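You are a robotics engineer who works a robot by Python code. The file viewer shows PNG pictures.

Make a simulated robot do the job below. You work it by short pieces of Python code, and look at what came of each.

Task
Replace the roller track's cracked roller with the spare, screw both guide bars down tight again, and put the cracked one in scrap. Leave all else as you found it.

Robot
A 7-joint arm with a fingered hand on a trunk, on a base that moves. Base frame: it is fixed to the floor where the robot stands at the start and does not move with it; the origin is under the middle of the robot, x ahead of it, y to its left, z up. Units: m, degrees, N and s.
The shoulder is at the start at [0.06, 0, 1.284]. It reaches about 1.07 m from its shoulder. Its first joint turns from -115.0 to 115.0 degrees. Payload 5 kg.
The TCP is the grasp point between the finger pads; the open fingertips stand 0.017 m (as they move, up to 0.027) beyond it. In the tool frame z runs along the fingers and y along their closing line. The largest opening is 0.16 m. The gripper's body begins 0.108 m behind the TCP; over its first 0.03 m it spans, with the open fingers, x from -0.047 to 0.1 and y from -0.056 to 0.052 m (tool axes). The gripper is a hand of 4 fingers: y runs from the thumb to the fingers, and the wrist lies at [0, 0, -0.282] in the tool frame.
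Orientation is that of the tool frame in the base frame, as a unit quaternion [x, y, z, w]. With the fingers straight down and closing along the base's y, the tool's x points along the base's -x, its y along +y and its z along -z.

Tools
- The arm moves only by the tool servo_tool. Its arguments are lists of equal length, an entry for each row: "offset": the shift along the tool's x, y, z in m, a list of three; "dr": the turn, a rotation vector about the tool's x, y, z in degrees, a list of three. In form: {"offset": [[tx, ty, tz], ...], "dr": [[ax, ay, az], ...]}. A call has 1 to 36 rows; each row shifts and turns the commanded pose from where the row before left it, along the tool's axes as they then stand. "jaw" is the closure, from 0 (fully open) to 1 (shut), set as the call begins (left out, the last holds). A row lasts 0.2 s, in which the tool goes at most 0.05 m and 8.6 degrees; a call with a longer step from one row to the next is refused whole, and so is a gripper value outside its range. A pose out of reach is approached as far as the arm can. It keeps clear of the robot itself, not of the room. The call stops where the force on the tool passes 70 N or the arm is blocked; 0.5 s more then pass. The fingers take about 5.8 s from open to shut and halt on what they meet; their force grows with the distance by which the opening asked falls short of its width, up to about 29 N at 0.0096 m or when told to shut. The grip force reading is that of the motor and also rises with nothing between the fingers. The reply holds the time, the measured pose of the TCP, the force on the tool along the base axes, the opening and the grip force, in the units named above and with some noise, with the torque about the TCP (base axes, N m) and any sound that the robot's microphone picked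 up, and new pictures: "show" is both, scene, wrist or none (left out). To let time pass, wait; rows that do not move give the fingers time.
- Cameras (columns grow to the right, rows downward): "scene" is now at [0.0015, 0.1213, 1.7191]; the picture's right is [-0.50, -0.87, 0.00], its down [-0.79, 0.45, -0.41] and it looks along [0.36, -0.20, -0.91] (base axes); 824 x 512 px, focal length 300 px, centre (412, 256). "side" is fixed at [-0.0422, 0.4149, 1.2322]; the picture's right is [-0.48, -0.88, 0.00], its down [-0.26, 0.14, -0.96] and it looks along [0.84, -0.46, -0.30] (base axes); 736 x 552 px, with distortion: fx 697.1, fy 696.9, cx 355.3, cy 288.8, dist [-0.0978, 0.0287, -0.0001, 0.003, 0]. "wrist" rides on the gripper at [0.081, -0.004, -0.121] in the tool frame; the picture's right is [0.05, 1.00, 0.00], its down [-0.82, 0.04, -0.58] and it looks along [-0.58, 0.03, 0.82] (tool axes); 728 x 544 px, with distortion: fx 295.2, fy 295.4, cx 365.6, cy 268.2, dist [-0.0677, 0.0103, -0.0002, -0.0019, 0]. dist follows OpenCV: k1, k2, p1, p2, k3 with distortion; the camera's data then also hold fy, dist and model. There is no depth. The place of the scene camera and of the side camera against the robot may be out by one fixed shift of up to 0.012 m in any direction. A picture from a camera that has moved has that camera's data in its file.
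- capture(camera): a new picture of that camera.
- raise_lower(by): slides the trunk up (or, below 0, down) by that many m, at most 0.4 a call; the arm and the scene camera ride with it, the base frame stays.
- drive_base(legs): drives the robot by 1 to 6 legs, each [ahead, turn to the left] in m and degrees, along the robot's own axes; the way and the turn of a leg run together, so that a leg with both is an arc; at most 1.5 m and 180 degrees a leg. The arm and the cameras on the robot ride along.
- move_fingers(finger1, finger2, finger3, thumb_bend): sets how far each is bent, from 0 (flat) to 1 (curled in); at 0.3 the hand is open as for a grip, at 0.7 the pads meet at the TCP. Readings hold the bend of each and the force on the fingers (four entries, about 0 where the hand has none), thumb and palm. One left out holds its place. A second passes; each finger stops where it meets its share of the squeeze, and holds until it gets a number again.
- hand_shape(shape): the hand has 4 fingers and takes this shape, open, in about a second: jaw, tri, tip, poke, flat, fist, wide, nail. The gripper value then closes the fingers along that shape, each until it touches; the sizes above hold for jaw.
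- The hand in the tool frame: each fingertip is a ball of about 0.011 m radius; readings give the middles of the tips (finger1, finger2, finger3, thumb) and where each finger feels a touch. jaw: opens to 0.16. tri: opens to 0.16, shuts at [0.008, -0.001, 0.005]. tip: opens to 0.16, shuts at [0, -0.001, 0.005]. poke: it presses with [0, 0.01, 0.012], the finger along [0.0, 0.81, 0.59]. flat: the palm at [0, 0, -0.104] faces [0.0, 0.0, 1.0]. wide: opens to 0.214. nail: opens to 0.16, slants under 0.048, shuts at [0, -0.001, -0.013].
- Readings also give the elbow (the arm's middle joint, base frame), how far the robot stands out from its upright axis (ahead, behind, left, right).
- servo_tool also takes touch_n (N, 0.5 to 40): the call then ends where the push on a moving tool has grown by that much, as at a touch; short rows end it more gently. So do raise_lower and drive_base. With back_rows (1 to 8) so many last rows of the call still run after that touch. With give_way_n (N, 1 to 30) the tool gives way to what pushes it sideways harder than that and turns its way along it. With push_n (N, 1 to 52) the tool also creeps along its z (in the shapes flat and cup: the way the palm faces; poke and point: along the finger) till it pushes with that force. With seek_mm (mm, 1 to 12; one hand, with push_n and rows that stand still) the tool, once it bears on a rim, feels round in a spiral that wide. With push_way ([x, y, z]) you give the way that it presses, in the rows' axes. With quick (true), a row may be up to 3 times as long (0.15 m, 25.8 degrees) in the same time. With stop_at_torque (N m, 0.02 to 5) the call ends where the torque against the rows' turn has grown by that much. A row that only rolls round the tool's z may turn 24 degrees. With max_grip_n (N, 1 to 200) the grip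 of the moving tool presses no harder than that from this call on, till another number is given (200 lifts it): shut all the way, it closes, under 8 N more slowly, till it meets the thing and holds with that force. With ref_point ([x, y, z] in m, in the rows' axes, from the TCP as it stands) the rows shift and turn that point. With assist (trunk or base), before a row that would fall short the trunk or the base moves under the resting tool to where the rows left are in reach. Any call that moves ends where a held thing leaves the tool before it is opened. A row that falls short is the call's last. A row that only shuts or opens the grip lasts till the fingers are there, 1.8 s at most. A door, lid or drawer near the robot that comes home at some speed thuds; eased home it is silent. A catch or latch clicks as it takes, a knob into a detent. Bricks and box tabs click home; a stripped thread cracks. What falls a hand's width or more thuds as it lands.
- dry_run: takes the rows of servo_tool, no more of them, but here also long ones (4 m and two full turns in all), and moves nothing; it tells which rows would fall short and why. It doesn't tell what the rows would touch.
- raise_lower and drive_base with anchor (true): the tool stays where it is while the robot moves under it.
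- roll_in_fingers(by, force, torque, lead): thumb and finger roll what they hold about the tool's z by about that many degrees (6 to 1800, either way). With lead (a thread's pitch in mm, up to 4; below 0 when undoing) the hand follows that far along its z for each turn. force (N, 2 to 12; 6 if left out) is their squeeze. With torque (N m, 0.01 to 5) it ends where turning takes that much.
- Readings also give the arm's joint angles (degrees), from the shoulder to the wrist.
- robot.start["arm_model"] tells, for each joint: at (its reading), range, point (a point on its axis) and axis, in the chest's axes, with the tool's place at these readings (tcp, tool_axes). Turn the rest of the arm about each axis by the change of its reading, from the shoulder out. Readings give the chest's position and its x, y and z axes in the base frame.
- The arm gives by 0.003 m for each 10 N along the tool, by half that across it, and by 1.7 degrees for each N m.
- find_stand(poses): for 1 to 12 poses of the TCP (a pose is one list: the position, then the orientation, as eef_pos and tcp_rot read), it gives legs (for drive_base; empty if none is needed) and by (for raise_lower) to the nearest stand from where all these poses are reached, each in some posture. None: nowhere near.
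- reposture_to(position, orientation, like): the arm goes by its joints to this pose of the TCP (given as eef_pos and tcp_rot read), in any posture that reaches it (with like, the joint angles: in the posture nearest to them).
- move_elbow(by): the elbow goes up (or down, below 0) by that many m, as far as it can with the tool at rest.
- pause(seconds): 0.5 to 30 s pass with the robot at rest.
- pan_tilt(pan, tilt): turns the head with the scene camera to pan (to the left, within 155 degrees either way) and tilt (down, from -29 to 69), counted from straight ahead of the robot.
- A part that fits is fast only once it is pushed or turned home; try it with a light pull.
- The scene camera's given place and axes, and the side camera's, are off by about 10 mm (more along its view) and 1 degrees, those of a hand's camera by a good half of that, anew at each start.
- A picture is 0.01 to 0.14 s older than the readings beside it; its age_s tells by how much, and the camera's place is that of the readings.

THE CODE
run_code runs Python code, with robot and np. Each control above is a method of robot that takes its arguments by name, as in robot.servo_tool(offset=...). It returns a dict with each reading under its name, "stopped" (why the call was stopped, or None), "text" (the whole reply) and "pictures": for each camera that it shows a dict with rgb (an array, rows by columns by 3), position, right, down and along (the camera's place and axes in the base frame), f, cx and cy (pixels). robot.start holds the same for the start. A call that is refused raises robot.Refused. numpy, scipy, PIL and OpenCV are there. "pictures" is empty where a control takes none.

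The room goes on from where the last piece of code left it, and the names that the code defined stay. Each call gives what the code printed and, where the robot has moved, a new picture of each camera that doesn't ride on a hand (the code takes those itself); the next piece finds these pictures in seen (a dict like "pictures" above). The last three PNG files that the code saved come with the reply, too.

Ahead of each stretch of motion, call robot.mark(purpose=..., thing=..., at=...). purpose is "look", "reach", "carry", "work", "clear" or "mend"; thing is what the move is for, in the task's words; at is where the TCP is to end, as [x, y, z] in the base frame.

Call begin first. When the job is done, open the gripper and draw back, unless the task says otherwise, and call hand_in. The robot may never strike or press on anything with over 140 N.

Request:
begin()

```text
The code runs in /workdir/runs/start0.
t: 0.0
eef_pos: [0.3899, -0.3384, 0.9852]
tcp_rot: [0.0, 1.0, 0.0, 0.0]
wrist_force: [-0.3, -0.5, -0.7]
moment: [0.02, 0.0, 0.02]
finger_gap: 0.1601
grasp_force: 0.1
shape: jaw
bend: [0.3, 0.3, 0.3, 0.3]
finger forces: [0.0, 0.1, 0.0, 0.0, 0.0, 0.0]
fingertips: [[0.0302, 0.0906, 0.0068], [0.0007, 0.09, 0.0072], [-0.0297, 0.0893, 0.0068], [0.0001, -0.092, 0.0035]]
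joint angles: [56.0, 33.2, 11.9, 117.6, -21.9, 35.3, -134.0]
elbow: [0.2022, -0.1978, 1.5863]
trunk travel left (down, up): [-0.893, 0.097]
robot x, y, heading: [-0.0031, 0.0014, 0.0]
stands out: [0.455, 0.302, 0.345, 0.446]
chest position: [-0.0006, -0.0009, 1.2829]
chest axes: [[1.0, 0.0, 0.0], [0.0, 1.0, 0.0001], [0.0, -0.0001, 1.0]]
head pan, tilt: [-29.8, 65.8]
at 0 s; pictures: scene, side
```

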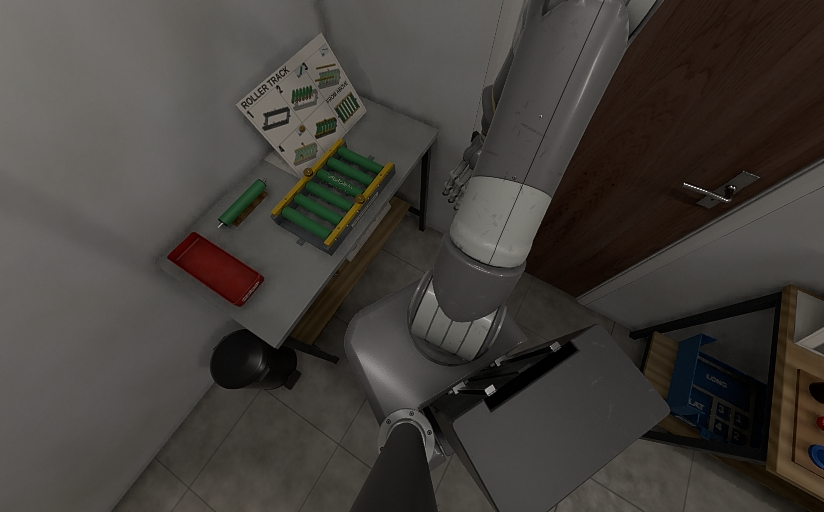

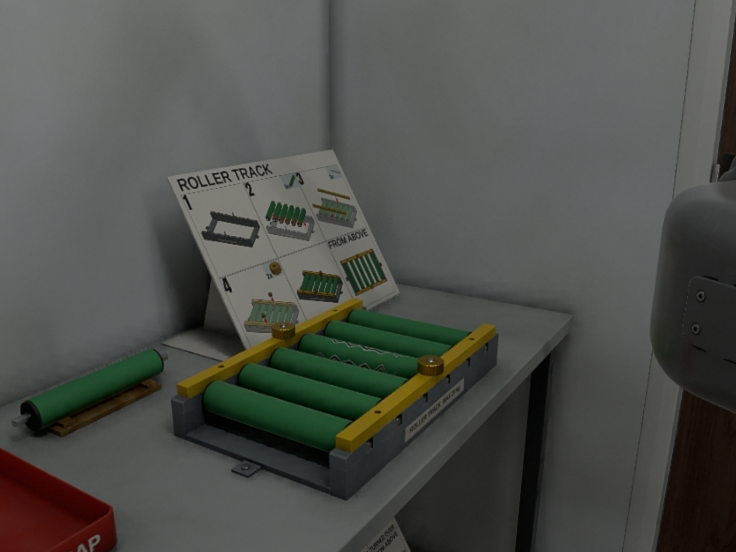

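```python
from PIL import Image
import cv2
print(robot.start.keys())
P=robot.start['pictures']
for k,v in P.items():
    print(k,{a:b for a,b in v.items() if a!='rgb'})
print(robot.start['arm_model'])
def crop(pic,box,s,name,gain=1.0):
    im=Image.fromarray(np.clip(pic['rgb'].astype(float)*gain,0,255).astype(np.uint8)).crop(box)
    im=im.resize((int(im.width*s),int(im.height*s)),Image.LANCZOS); im.save(name)
crop(P['side'],(160,140,420,360),5,'a.png',1.6)
crop(P['side'],(150,280,520,510),4,'b.png',1.6)
crop(P['scene'],(150,20,450,360),4,'c.png',1.6)
```

```text
dict_keys(['stopped', 'text', 't', 'eef_pos', 'tcp_rot', 'wrist_force', 'moment', 'finger_gap', 'grasp_force', 'shape', 'bend', 'finger forces', 'fingertips', 'joint angles', 'elbow', 'trunk travel left (down, up)', 'robot x, y, heading', 'stands out', 'chest position', 'chest axes', 'head pan, tilt', 'pictures', 'arm_model'])
scene {'position': array([1.5000e-03, 1.2130e-01, 1.7191e+00]), 'right': array([-0.4966, -0.868 ,  0.    ]), 'down': array([-0.7917,  0.453 , -0.4099]), 'along': array([ 0.3558, -0.2035, -0.9121]), 'f': 299.7, 'cx': 412.0, 'cy': 256.0, 'age_s': 0.024}
wrist {'position': array([ 0.3088, -0.3431,  1.1098]), 'right': array([-5.150e-02,  9.987e-01,  9.000e-04]), 'down': array([0.8155, 0.0416, 0.5772]), 'along': array([ 0.5765,  0.0304, -0.8166]), 'f': 295.2, 'cx': 365.6, 'cy': 268.2, 'fy': 295.4, 'dist': array([-0.0677,  0.0103, -0.0002, -0.0019,  0.    ]), 'model': 'radial', 'age_s': 0.026}
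side {'position': array([-0.0422,  0.4149,  1.2322]), 'right': array([-0.4798, -0.8774,  0.    ]), 'down': array([-0.2593,  0.1418, -0.9553]), 'along': array([ 0.8382, -0.4584, -0.2955]), 'f': 697.1, 'cx': 355.3, 'cy': 288.8, 'fy': 696.9, 'dist': array([-0.0978,  0.0287, -0.0001,  0.003 ,  0.    ]), 'model': 'radial', 'age_s': 0.042}
{'at': [56.03, 33.21, 11.86, 117.57, -21.88, 35.27, -133.99], 'range': [[-112.0, 112.0], [-18.0, 155.0], [-147.0, 147.0], [2.0, 147.0], [-164.0, 164.0], [-164.0, 164.0], [-172.0, 172.0]], 'point': [[0.06, 0.0001, -0.0999], [0.0599, 0.0001, 0.0001], [0.0955, -0.0526, 0.0972], [0.2031, -0.1979, 0.3026], [0.2776, -0.2607, 0.2136], [0.3885, -0.3382, -0.0169], [0.3885, -0.3382, -0.0869]], 'axis': [[0.0, -0.0001, -1.0], [0.8294, 0.5587, 0.0], [0.3059, -0.4542, 0.8367], [0.7156, 0.6894, 0.1125], [0.415, -0.2901, -0.8623], [0.6014, 0.623, -0.5002], [0.0, -0.0001, -1.0]], 'slides': [False, False, False, False, False, False, False], 'tcp': [0.3885, -0.3382, -0.2986], 'tool_axes': [[-1.0, 0.0, 0.0], [0.0, 1.0, -0.0001], [0.0, -0.0001, -1.0]]}
at 0 s; pictures: a.png, b.png, c.png
```

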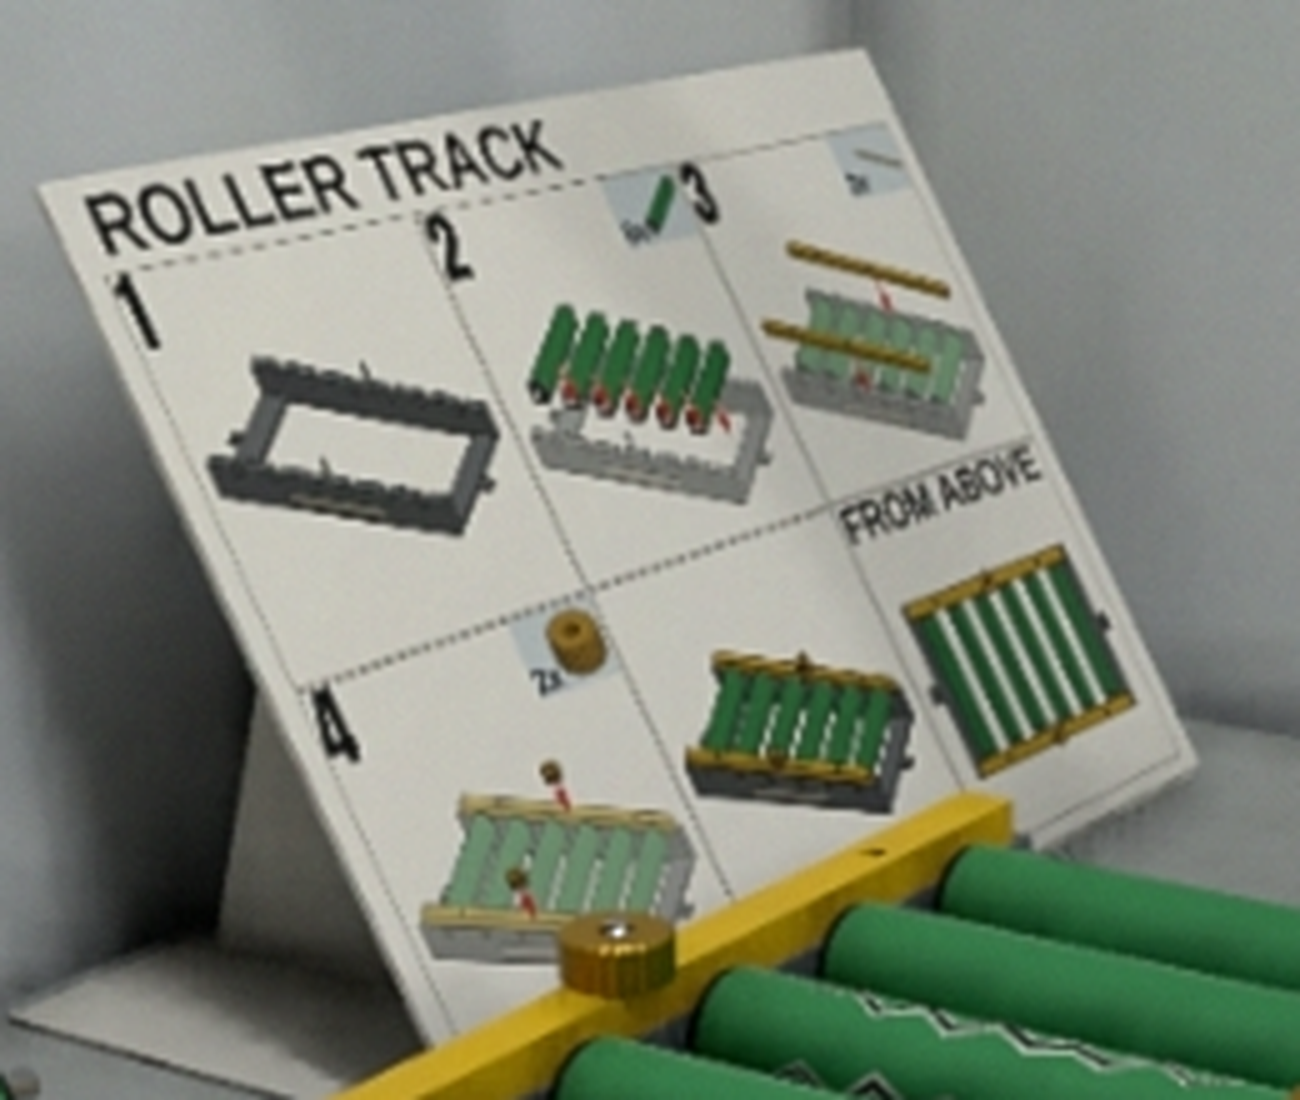

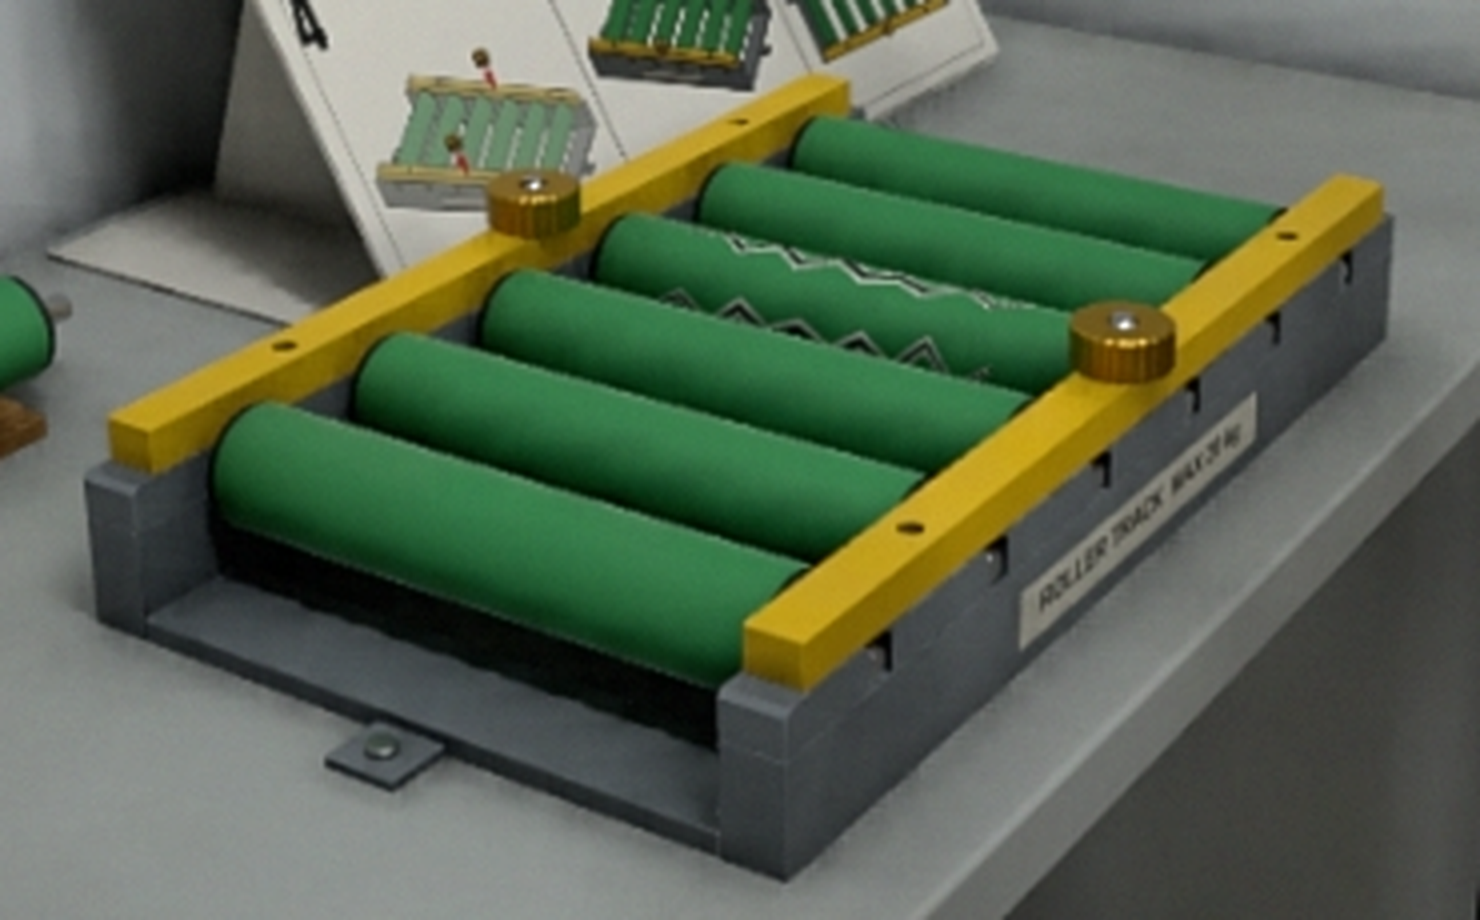

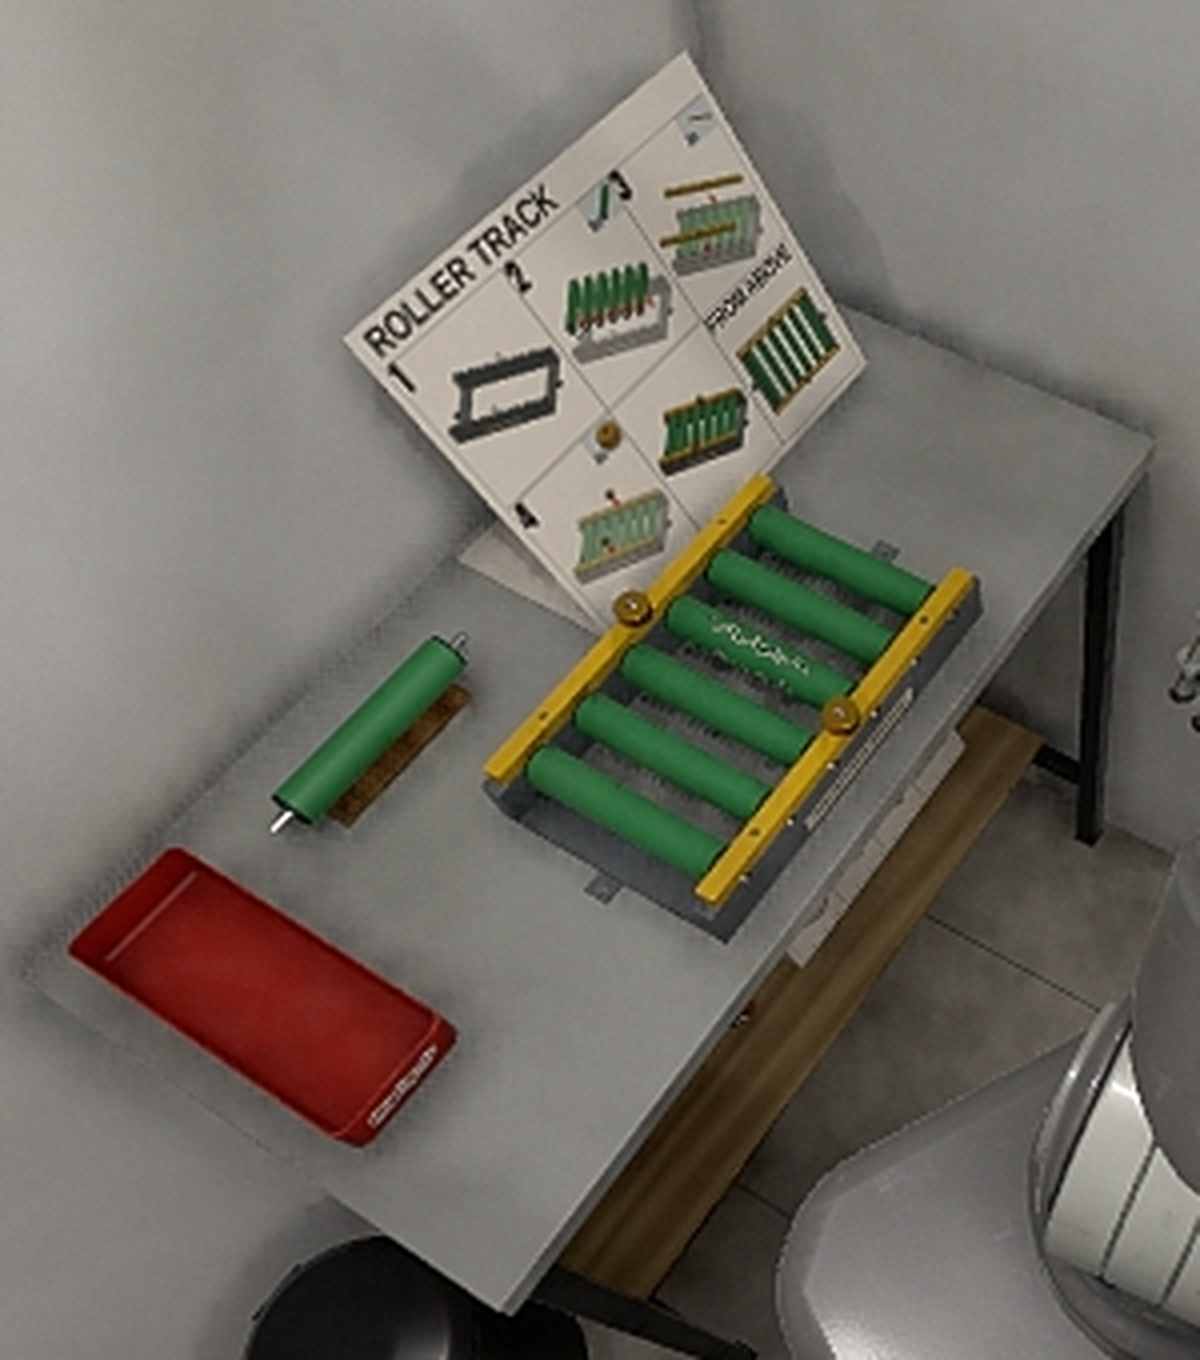

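```python
crop(P['side'],(330,490,450,552),9,'a.png',2.2)
crop(P['wrist'],(0,0,728,544),2,'b.png',1.4)
crop(P['side'],(0,330,200,552),5,'c.png',1.8)
```

```text
at 0 s; pictures: a.png, b.png, c.png
```

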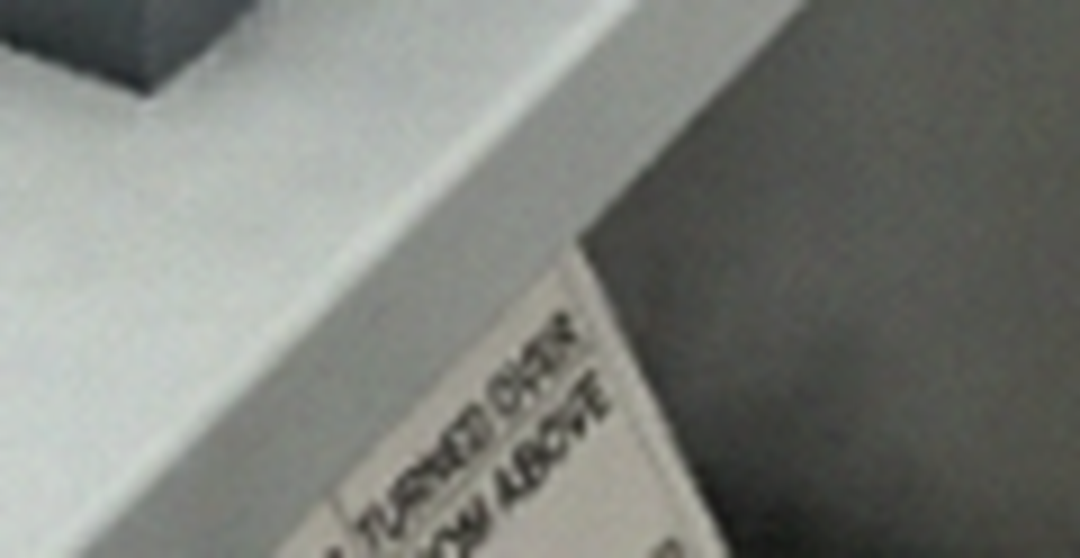

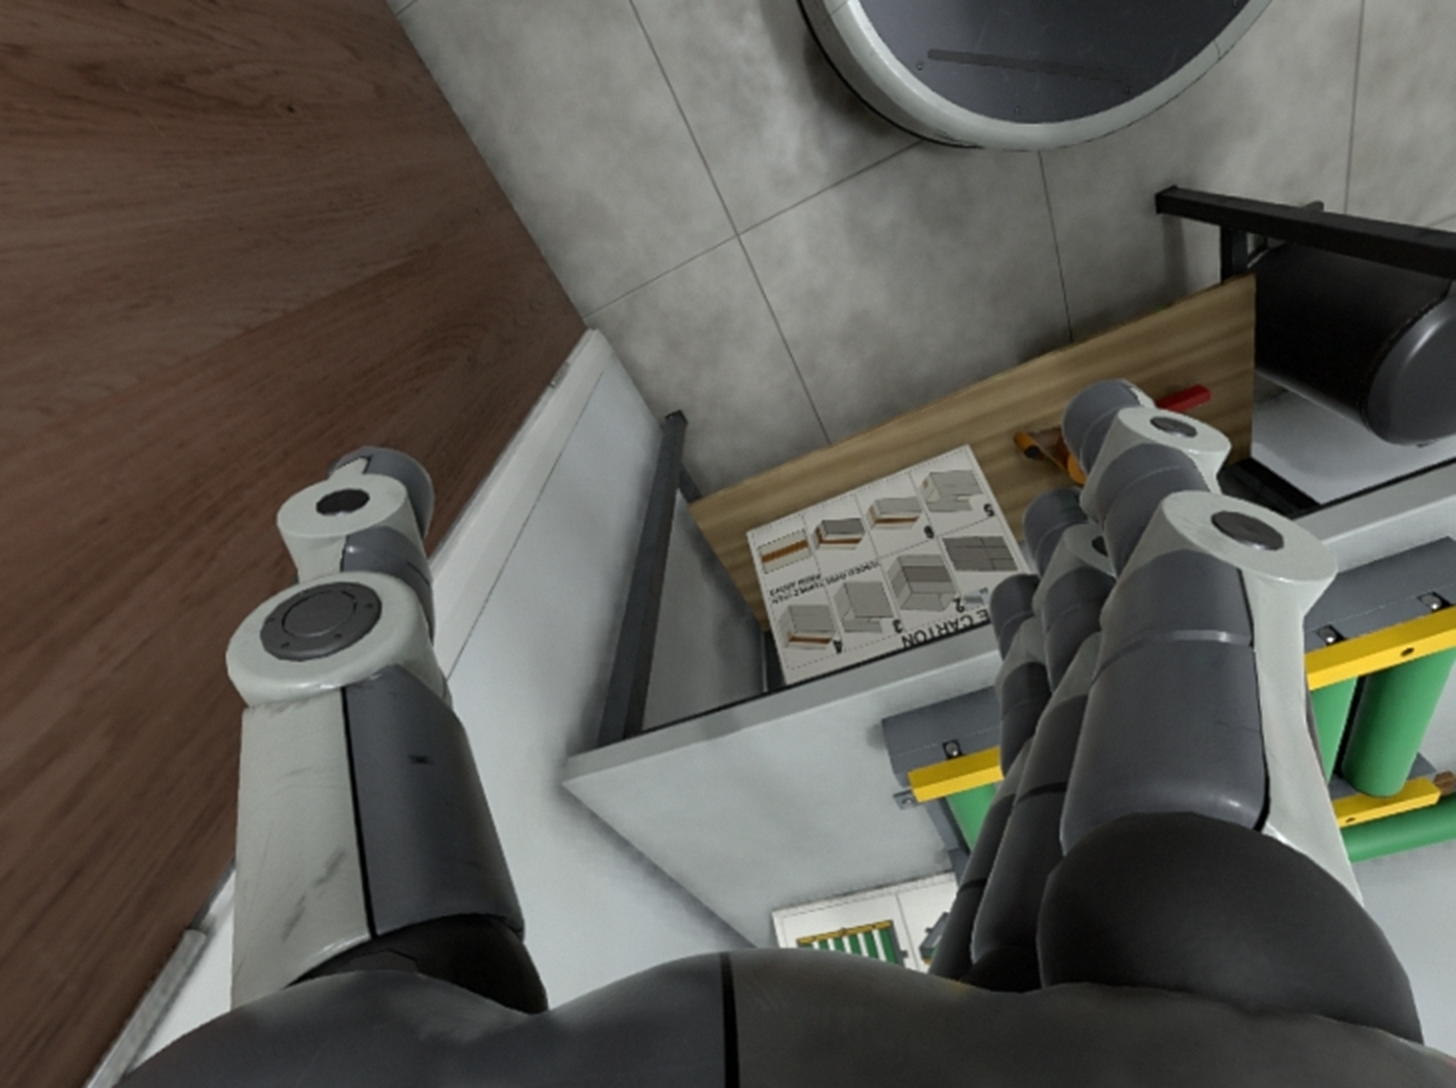

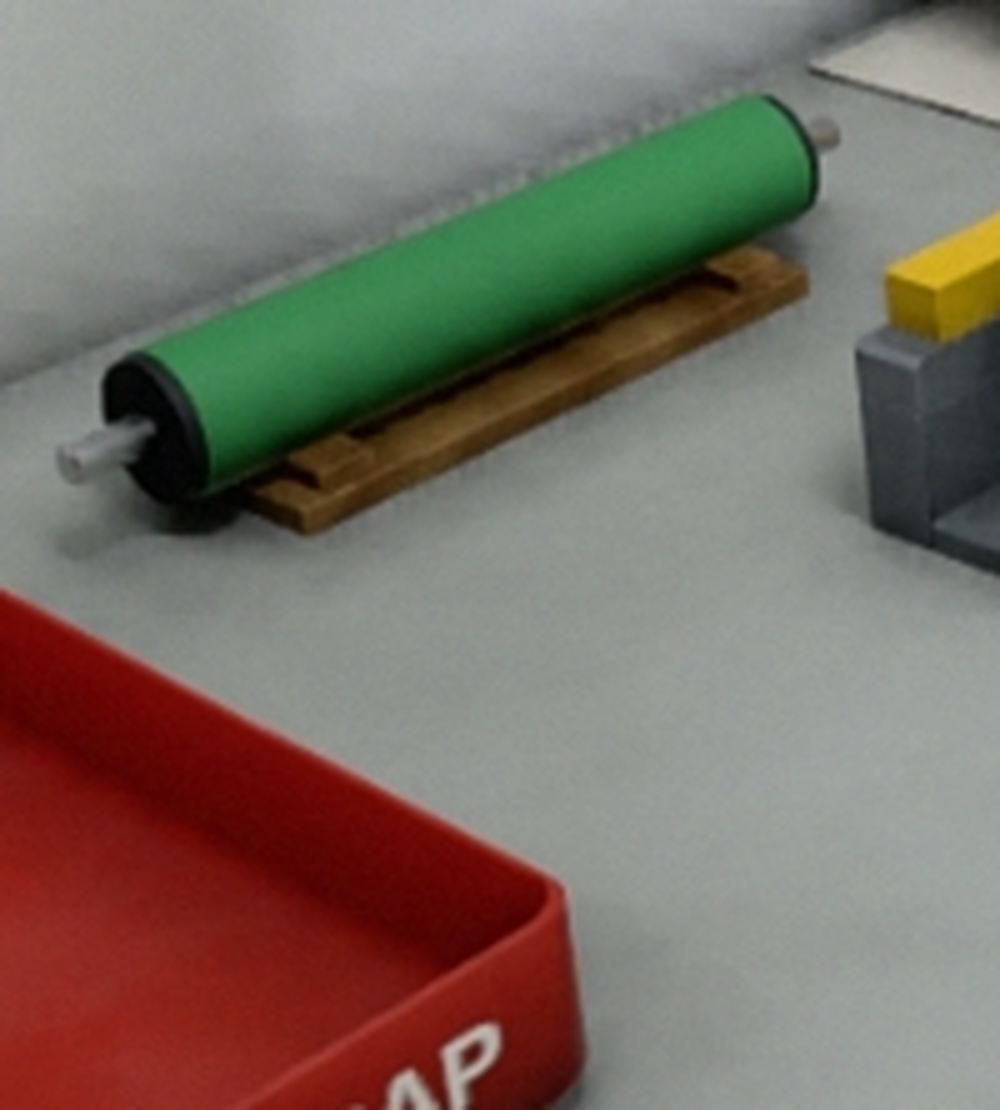

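```python
from scipy.spatial.transform import Rotation as Rot
from scipy.optimize import least_squares
from PIL import ImageDraw
np.set_printoptions(precision=4,suppress=True,linewidth=150)
def K(p): return np.array([[p['f'],0,p['cx']],[0,p.get('fy',p['f']),p['cy']],[0,0,1.]])
def D(p): return np.array(p.get('dist',np.zeros(5)),float)
def RC(p):
    M=np.array([p['right'],p['down'],p['along']]).T
    u,s,vt=np.linalg.svd(M); return u@vt
def ray(p,uv):
    x=cv2.undistortPointsIter(np.array([[uv]],float),K(p),D(p),None,None,(3,50,1e-9))[0,0]
    d=RC(p)@np.array([x[0],x[1],1]); return np.array(p['position'],float),d/np.linalg.norm(d)
def proj(p,X):
    X=np.atleast_2d(np.array(X,float)); c=(X-p['position'])@RC(p)
    return cv2.projectPoints(c,np.zeros(3),np.zeros(3),K(p),D(p))[0][:,0]
def onz(p,uv,z):
    o,d=ray(p,uv); return o+d*(z-o[2])/d[2]
def tri(obs):
    A=np.zeros((3,3));b=np.zeros(3);rs=[ray(p,uv) for p,uv in obs]
    for o,d in rs:
        M=np.eye(3)-np.outer(d,d);A+=M;b+=M@o
    X=np.linalg.solve(A,b)
    return X,[round(float(np.linalg.norm(np.cross(X-o,d))),4) for o,d in rs]
def cap(cam,n=6):
    ps=[robot.capture(camera=cam)['pictures'][cam] for i in range(n)]
    p=dict(ps[-1]); p['rgb']=np.mean([q['rgb'].astype(float) for q in ps],0)
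    for k in ['position','right','down','along']: p[k]=np.mean([q[k] for q in ps],0)
    return p
def crop(pic,box,s,name,gain=1.0,pts=None,grid=10,lines=None):
    a=np.clip(pic['rgb'].astype(float)*gain,0,255).astype(np.uint8)
    im=Image.fromarray(a).crop(box)
    im=im.resize((int(im.width*s),int(im.height*s)),Image.BICUBIC)
    d=ImageDraw.Draw(im)
    T=lambda u,v:((u-box[0]+.5)*s,(v-box[1]+.5)*s)
    if grid:
        for u in range(-(-box[0]//grid)*grid,box[2],grid):
            x=T(u,0)[0]; d.line([(x,0),(x,8)],fill=(255,255,0)); d.text((x+2,8),str(u),fill=(255,255,0))
        for v in range(-(-box[1]//grid)*grid,box[3],grid):
            y=T(0,v)[1]; d.line([(0,y),(8,y)],fill=(255,255,0)); d.text((10,y-5),str(v),fill=(255,255,0))
    if pts is not None:
        for u,v in pts:
            x,y=T(u,v); d.line([(x-5,y),(x+5,y)],fill=(255,0,255)); d.line([(x,y-5),(x,y+5)],fill=(255,0,255))
    if lines is not None:
        for L in lines: d.line([T(u,v) for u,v in L],fill=(255,0,255))
    im.save(name)
S0=cap('scene',10);D0=cap('side',10)
print(robot.capture(camera='side')['text'])
crop(S0,(260,130,410,265),9,'a.png',1.7)
crop(D0,(160,290,350,510),6,'b.png',1.7)
crop(D0,(320,290,510,510),6,'c.png',1.7)
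```

```text
taken
at 0 s; pictures: a.png, b.png, c.png
```

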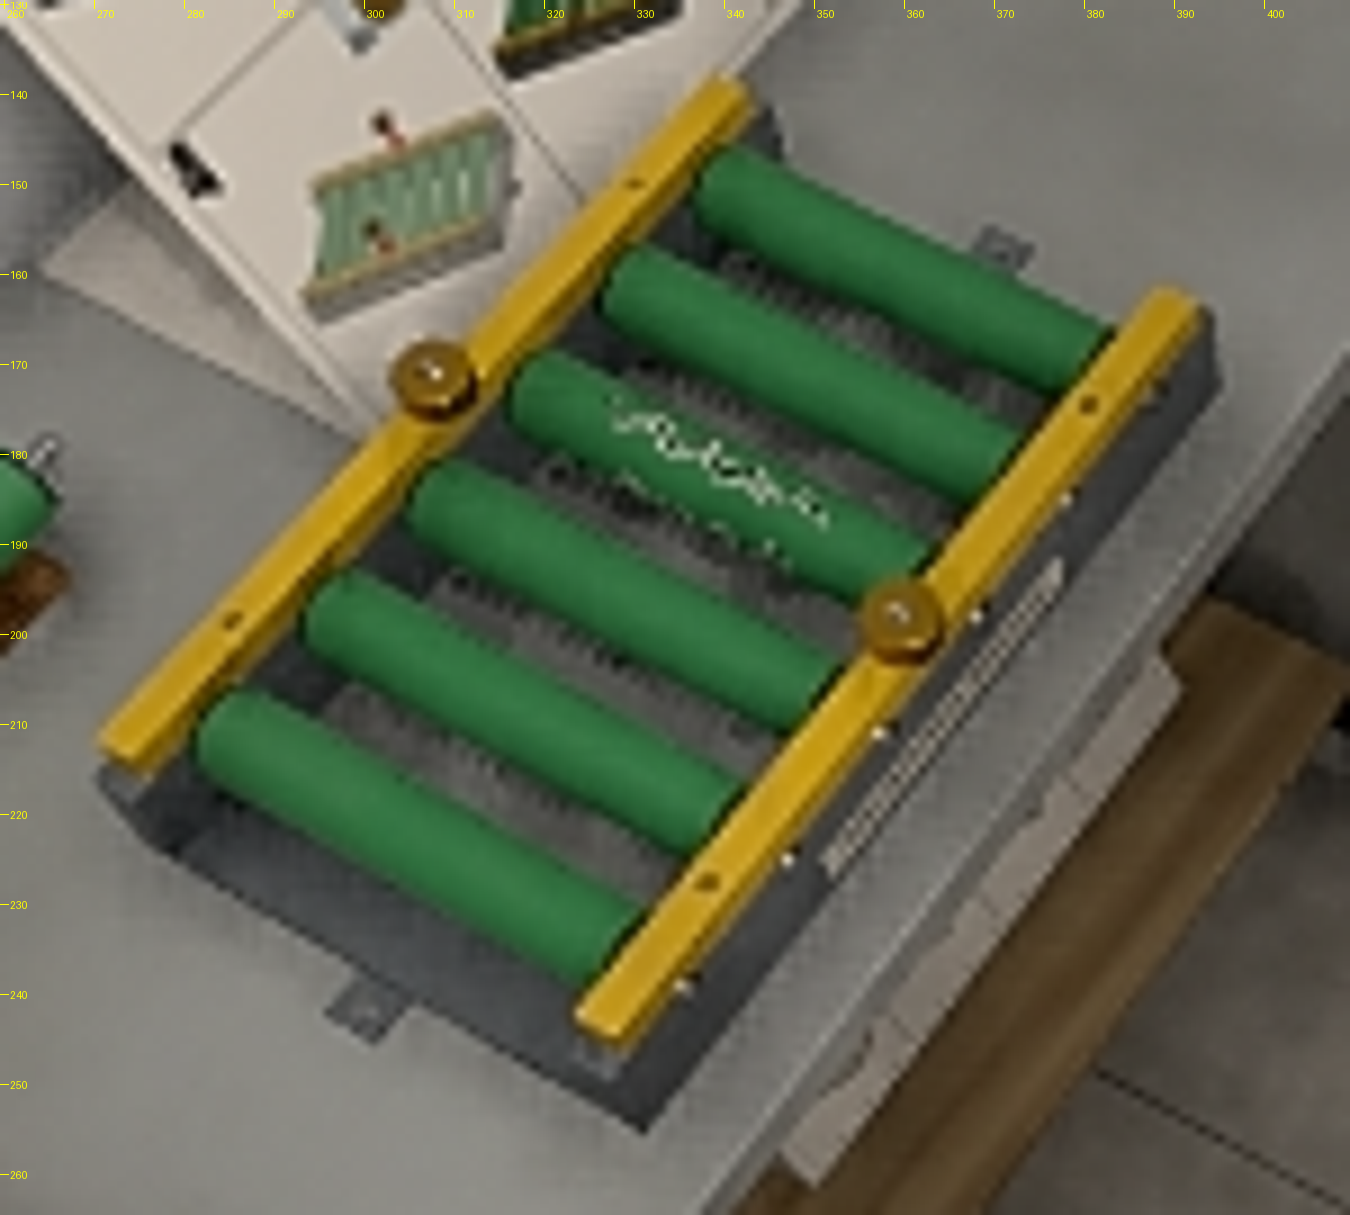

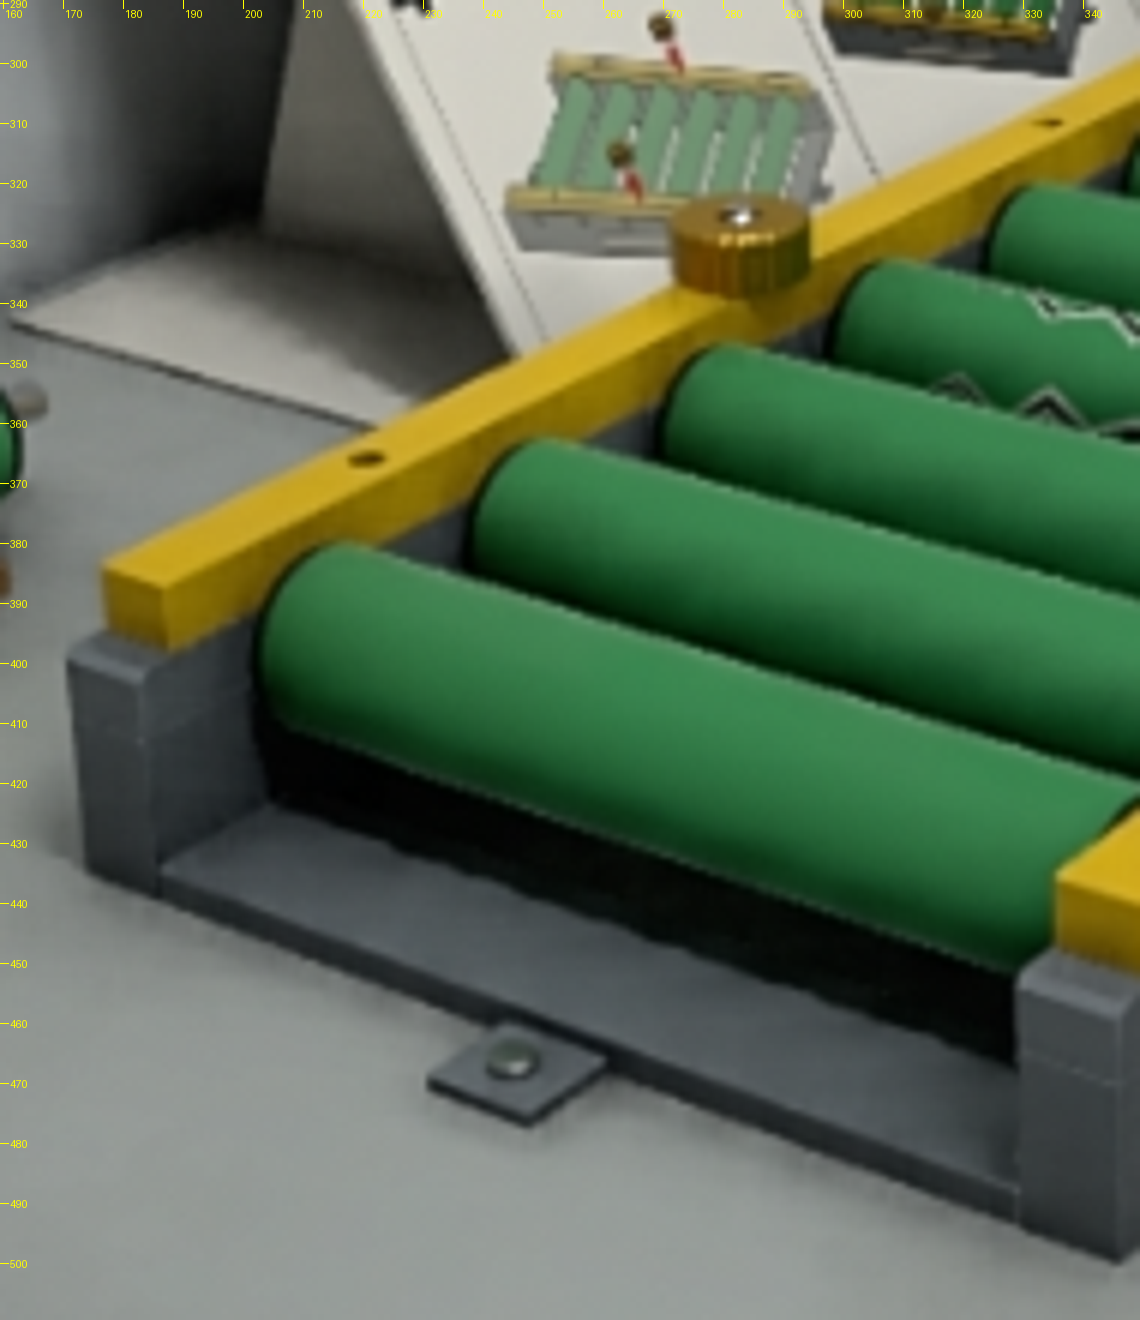

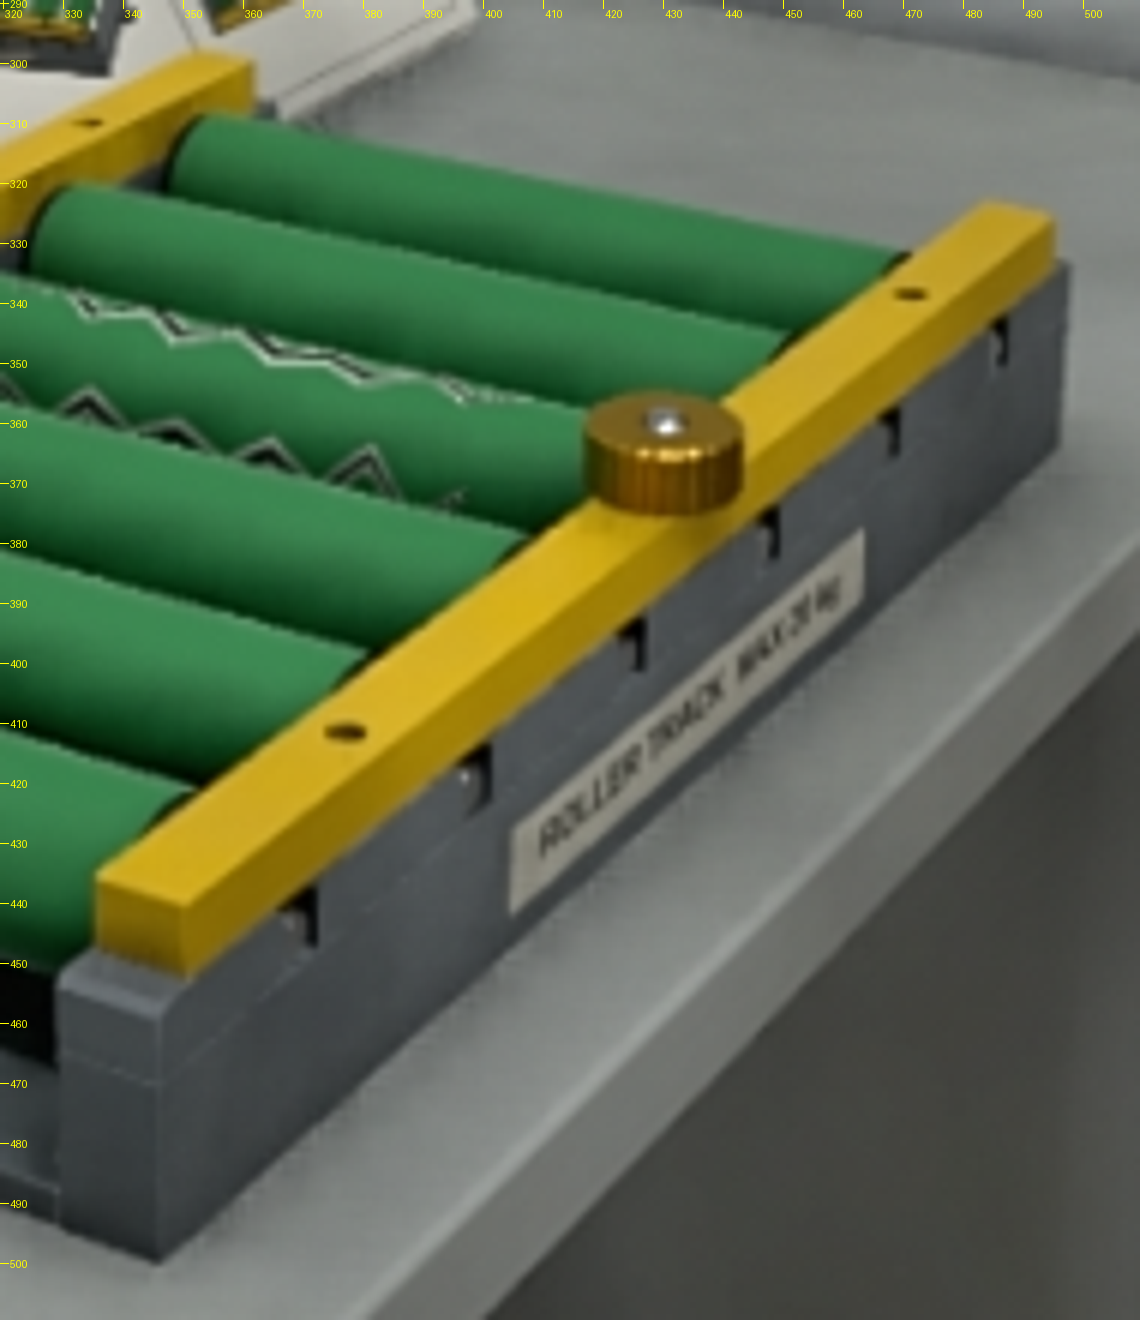

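```python
def uv(box,s,x,y): return (box[0]+x/s-.5,box[1]+y/s-.5)
a=lambda x,y:uv((260,130),9,x,y); b=lambda x,y:uv((160,290),6,x,y); c=lambda x,y:uv((320,290),6,x,y)
w=lambda x,y:uv((0,0),2,x,y)
W0=P['wrist']
F={ # scene, side
'nutN':(a(899,615),c(664,423)),
'nutF':(a(432,374),b(740,216)),
'hNL':(a(707,882),c(345,732)),
'hNR':(a(1088,404),c(910,294)),
'hFL':(a(232,621),b(366,459)),
'hFR':(a(634,184),b(1047,123)),
'barN_Lf':(a(614,1040),c(185,907)),
'barN_Lb':(a(574,1016),c(95,879)),
'barF_Lf':(a(131,760),b(164,588)),
'barF_Lb':(a(96,742),b(102,567)),
'barN_Rf':(a(1196,297),c(1055,216)),
'frame_bot':(a(645,1135),c(160,1264)),
'bolt':(a(368,1010),b(512,1058)),
'tabcornerR':((437.5,129),(571,314)),
'sheetTL':((235.5,104.5),(167.5,176.5)),
'sheetTR':((321,32.5),(332.5,149)),
}
X0={}
for k,(u1,u2) in F.items():
    X0[k],e=tri([(S0,u1),(D0,u2)]);print(k,X0[k],e)
print(tri([(S0,F['hNL'][0]),(D0,F['hNL'][1]),(W0,w(1408,651))]),tri([(S0,F['hNL'][0]),(W0,w(1408,651))]),tri([(D0,F['hNL'][1]),(W0,w(1408,651))]))
print(tri([(S0,F['tabcornerR'][0]),(W0,w(564,784))]),tri([(D0,F['tabcornerR'][1]),(W0,w(564,784))]))
for p,q in [('hNL','hNR'),('hFL','hFR'),('nutN','nutF'),('barN_Lf','barN_Rf'),('barN_Lf','barN_Lb')]:
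    d=X0[q]-X0[p];print(p,q,d,np.linalg.norm(d),np.degrees(np.arctan2(d[1],d[0])))
```

```text
nutN [ 0.5721 -0.0152  0.9173] [0.0043, 0.0043]
nutF [0.7568 0.0895 0.9181] [0.0032, 0.0032]
hNL [0.5163 0.0882 0.9017] [0.004, 0.004]
hNR [ 0.632  -0.121   0.9039] [0.0049, 0.0049]
hFL [0.7018 0.1937 0.9028] [0.0031, 0.0031]
hFR [ 0.8172 -0.0155  0.9046] [0.0041, 0.0041]
barN_Lf [0.4762 0.1406 0.9017] [0.0036, 0.0036]
barN_Lb [0.4916 0.1487 0.9013] [0.0037, 0.0037]
barF_Lf [0.6643 0.2453 0.9017] [0.003, 0.003]
barF_Lb [0.6772 0.2535 0.9024] [0.003, 0.003]
barN_Rf [ 0.6567 -0.181   0.9036] [0.0055, 0.0055]
frame_bot [0.4716 0.1478 0.8405] [0.0035, 0.0035]
bolt [0.5651 0.2155 0.8469] [0.0021, 0.0021]
tabcornerR [ 0.7626 -0.4366  0.8453] [0.0067, 0.0067]
sheetTL [0.9179 0.1876 1.101 ] [0.003, 0.003]
sheetTR [ 1.1102 -0.1632  1.1032] [0.0043, 0.0043]
(array([0.5302, 0.082 , 0.887 ]), [0.0084, 0.0071, 0.0045]) (array([0.5363, 0.0898, 0.8776]), [0.0011, 0.0011]) (array([0.5303, 0.0747, 0.888 ]), [0.0021, 0.0021])
(array([ 0.8155, -0.47  ,  0.7971]), [0.0046, 0.0046]) (array([ 0.7746, -0.4616,  0.8304]), [0.0042, 0.0042])
hNL hNR [ 0.1158 -0.2092  0.0022] 0.23909553348510243 -61.04276169790926
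hFL hFR [ 0.1154 -0.2092  0.0018] 0.2389088844368625 -61.12385122152407
nutN nutF [0.1847 0.1047 0.0007] 0.21233608381570232 29.54614322898942
barN_Lf barN_Rf [ 0.1805 -0.3216  0.002 ] 0.36879595691029987 -60.69107375496545
barN_Lf barN_Lb [ 0.0154  0.0081 -0.0004] 0.017389528187632612 27.860838788621766
at 0 s; pictures: none, as the robot has not moved
```

```python
th=np.radians(29.1); eu=np.array([np.cos(th),np.sin(th),0]); ev=np.array([-np.sin(th),np.cos(th),0]); ez=np.array([0,0,1.])
def UV(u,v,z): return u*eu+v*ev+z*ez
def toUV(X): X=np.array(X); return np.array([X@eu,X@ev,X[2]])
def topview(p,z,ur,vr,res,name,gain=1.6,g=0.05):
    us=np.arange(ur[1],ur[0],-res); vs=np.arange(vr[1],vr[0],-res)
    U,V=np.meshgrid(us,vs,indexing='ij')
    X=U[...,None]*eu+V[...,None]*ev+z*ez
    q=proj(p,X.reshape(-1,3)).reshape(U.shape+(2,)).astype(np.float32)
    im=cv2.remap(np.clip(p['rgb']*gain,0,255).astype(np.uint8),q[...,0],q[...,1],cv2.INTER_CUBIC)
    im=Image.fromarray(im);d=ImageDraw.Draw(im)
    for u in np.arange(np.ceil(ur[0]/g)*g,ur[1],g):
        y=(ur[1]-u)/res; d.text((2,y-5),'%.2f'%u,fill=(255,255,0))
        for v in np.arange(np.ceil(vr[0]/g)*g,vr[1],g):
            x=(vr[1]-v)/res; d.ellipse([x-1,y-1,x+1,y+1],fill=(0,255,255))
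    for v in np.arange(np.ceil(vr[0]/g)*g,vr[1],g):
        d.text(((vr[1]-v)/res-10,2),'%.2f'%v,fill=(255,255,0))
    im.save(name)
for k in X0: print(k,toUV(X0[k]))
topview(S0,0.842,(0.3,1.0),(-0.85,0.45),0.001,'a.png')
```

```text
nutN [ 0.4925 -0.2915  0.9173]
nutF [ 0.7048 -0.2899  0.9181]
hNL [ 0.494  -0.174   0.9017]
hNR [ 0.4934 -0.4131  0.9039]
hFL [ 0.7075 -0.172   0.9028]
hFR [ 0.7065 -0.4109  0.9046]
barN_Lf [ 0.4845 -0.1087  0.9017]
barN_Lb [ 0.5019 -0.1091  0.9013]
barF_Lf [ 0.6998 -0.1087  0.9017]
barF_Lb [ 0.715  -0.1078  0.9024]
barN_Rf [ 0.4858 -0.4775  0.9036]
frame_bot [ 0.484  -0.1002  0.8405]
bolt [ 0.5986 -0.0865  0.8469]
tabcornerR [ 0.454  -0.7524  0.8453]
sheetTL [ 0.8933 -0.2825  1.101 ]
sheetTR [ 0.8907 -0.6826  1.1032]
at 0 s; pictures: a.png
```

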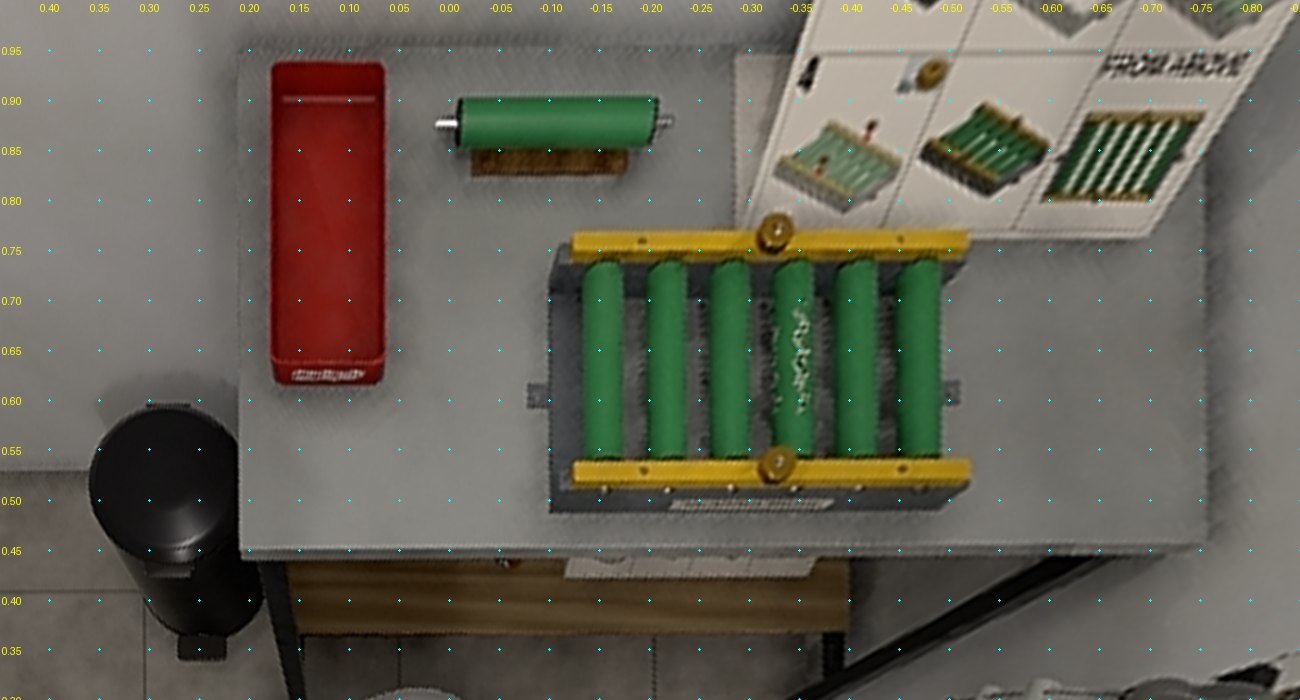

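```python
r=robot.capture(camera='wrist');print(r.keys())
for i in range(4):
    p=robot.capture(camera='wrist')['pictures']['wrist'];print(p['position'],p['along'])
def Rdown(yaw):  # yaw = heading of tool y in the base, degrees
    y=np.array([np.cos(np.radians(yaw)),np.sin(np.radians(yaw)),0]);z=-ez
    return Rot.from_matrix(np.array([np.cross(y,z),y,z]).T)
last=robot.start
def pose(): return np.array(last['eef_pos'],float),Rot.from_quat(last['tcp_rot'])
def torows(p0,R0,seq):
    off=[];dr=[]
    for p,R in seq:
        off.append([float(x) for x in R0.inv().apply(p-p0)]); dr.append([float(x) for x in (R0.inv()*R).as_rotvec(degrees=True)]); p0,R0=p,R
    return off,dr
def dry(seq):
    o,d=torows(*pose(),seq); return robot.dry_run(offset=o,dr=d)
r=dry([(UV(.5,-.295,1.02),Rdown(29)),(UV(.5,-.295,.90),Rdown(29)),(UV(.715,-.295,.90),Rdown(29)),(UV(.86,-.1,.87),Rdown(29)),(UV(.86,-.1,1.0),Rdown(29)),(UV(.76,.12,1.0),Rdown(119)),(UV(.76,.12,.86),Rdown(119))])
print(r)
print(robot.find_stand(poses=[list(map(float,UV(.86,-.1,.87)))+list(map(float,Rdown(29).as_quat())),list(map(float,UV(.76,.12,.86)))+list(map(float,Rdown(119).as_quat())),list(map(float,UV(.5,-.295,.9)))+list(map(float,Rdown(29).as_quat()))]))
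```

```text
dict_keys(['stopped', 'text', 'taken', 'pictures'])
[ 0.3088 -0.3431  1.1098] [ 0.5765  0.0304 -0.8166]
[ 0.3088 -0.3431  1.1098] [ 0.5765  0.0304 -0.8166]
[ 0.3088 -0.3431  1.1098] [ 0.5765  0.0304 -0.8166]
[ 0.3088 -0.3431  1.1098] [ 0.5765  0.0304 -0.8166]
{'stopped': None, 'text': 'would fall short: row 4, 5, 6 (row 4: the arm is stretched; short by 0.069 m and 0.0 degrees; another posture of the arm reaches the last pose; with assist the robot looks for a place from which the rows are in reach)\nfingertips at the last pose, as now bent (base frame): [[0.535, 0.539, 0.853], [0.561, 0.553, 0.853], [0.587, 0.568, 0.853], [0.649, 0.394, 0.856]]', 'would fall short': 'row 4, 5, 6 (row 4: the arm is stretched; short by 0.069 m and 0.0 degrees; another posture of the arm reaches the last pose; with assist the robot looks for a place from which the rows are in reach)', 'fingertips at the last pose, as now bent (base frame)': [[0.535, 0.539, 0.853], [0.561, 0.553, 0.853], [0.587, 0.568, 0.853], [0.649, 0.394, 0.856]], 'pictures': {}}
{'stopped': None, 'text': 'legs: [[0.225, 0.0]]\nby: 0.0', 'legs': [[0.225, 0.0]], 'by': 0.0, 'pictures': {}}
at 0 s; pictures: scene, side
```

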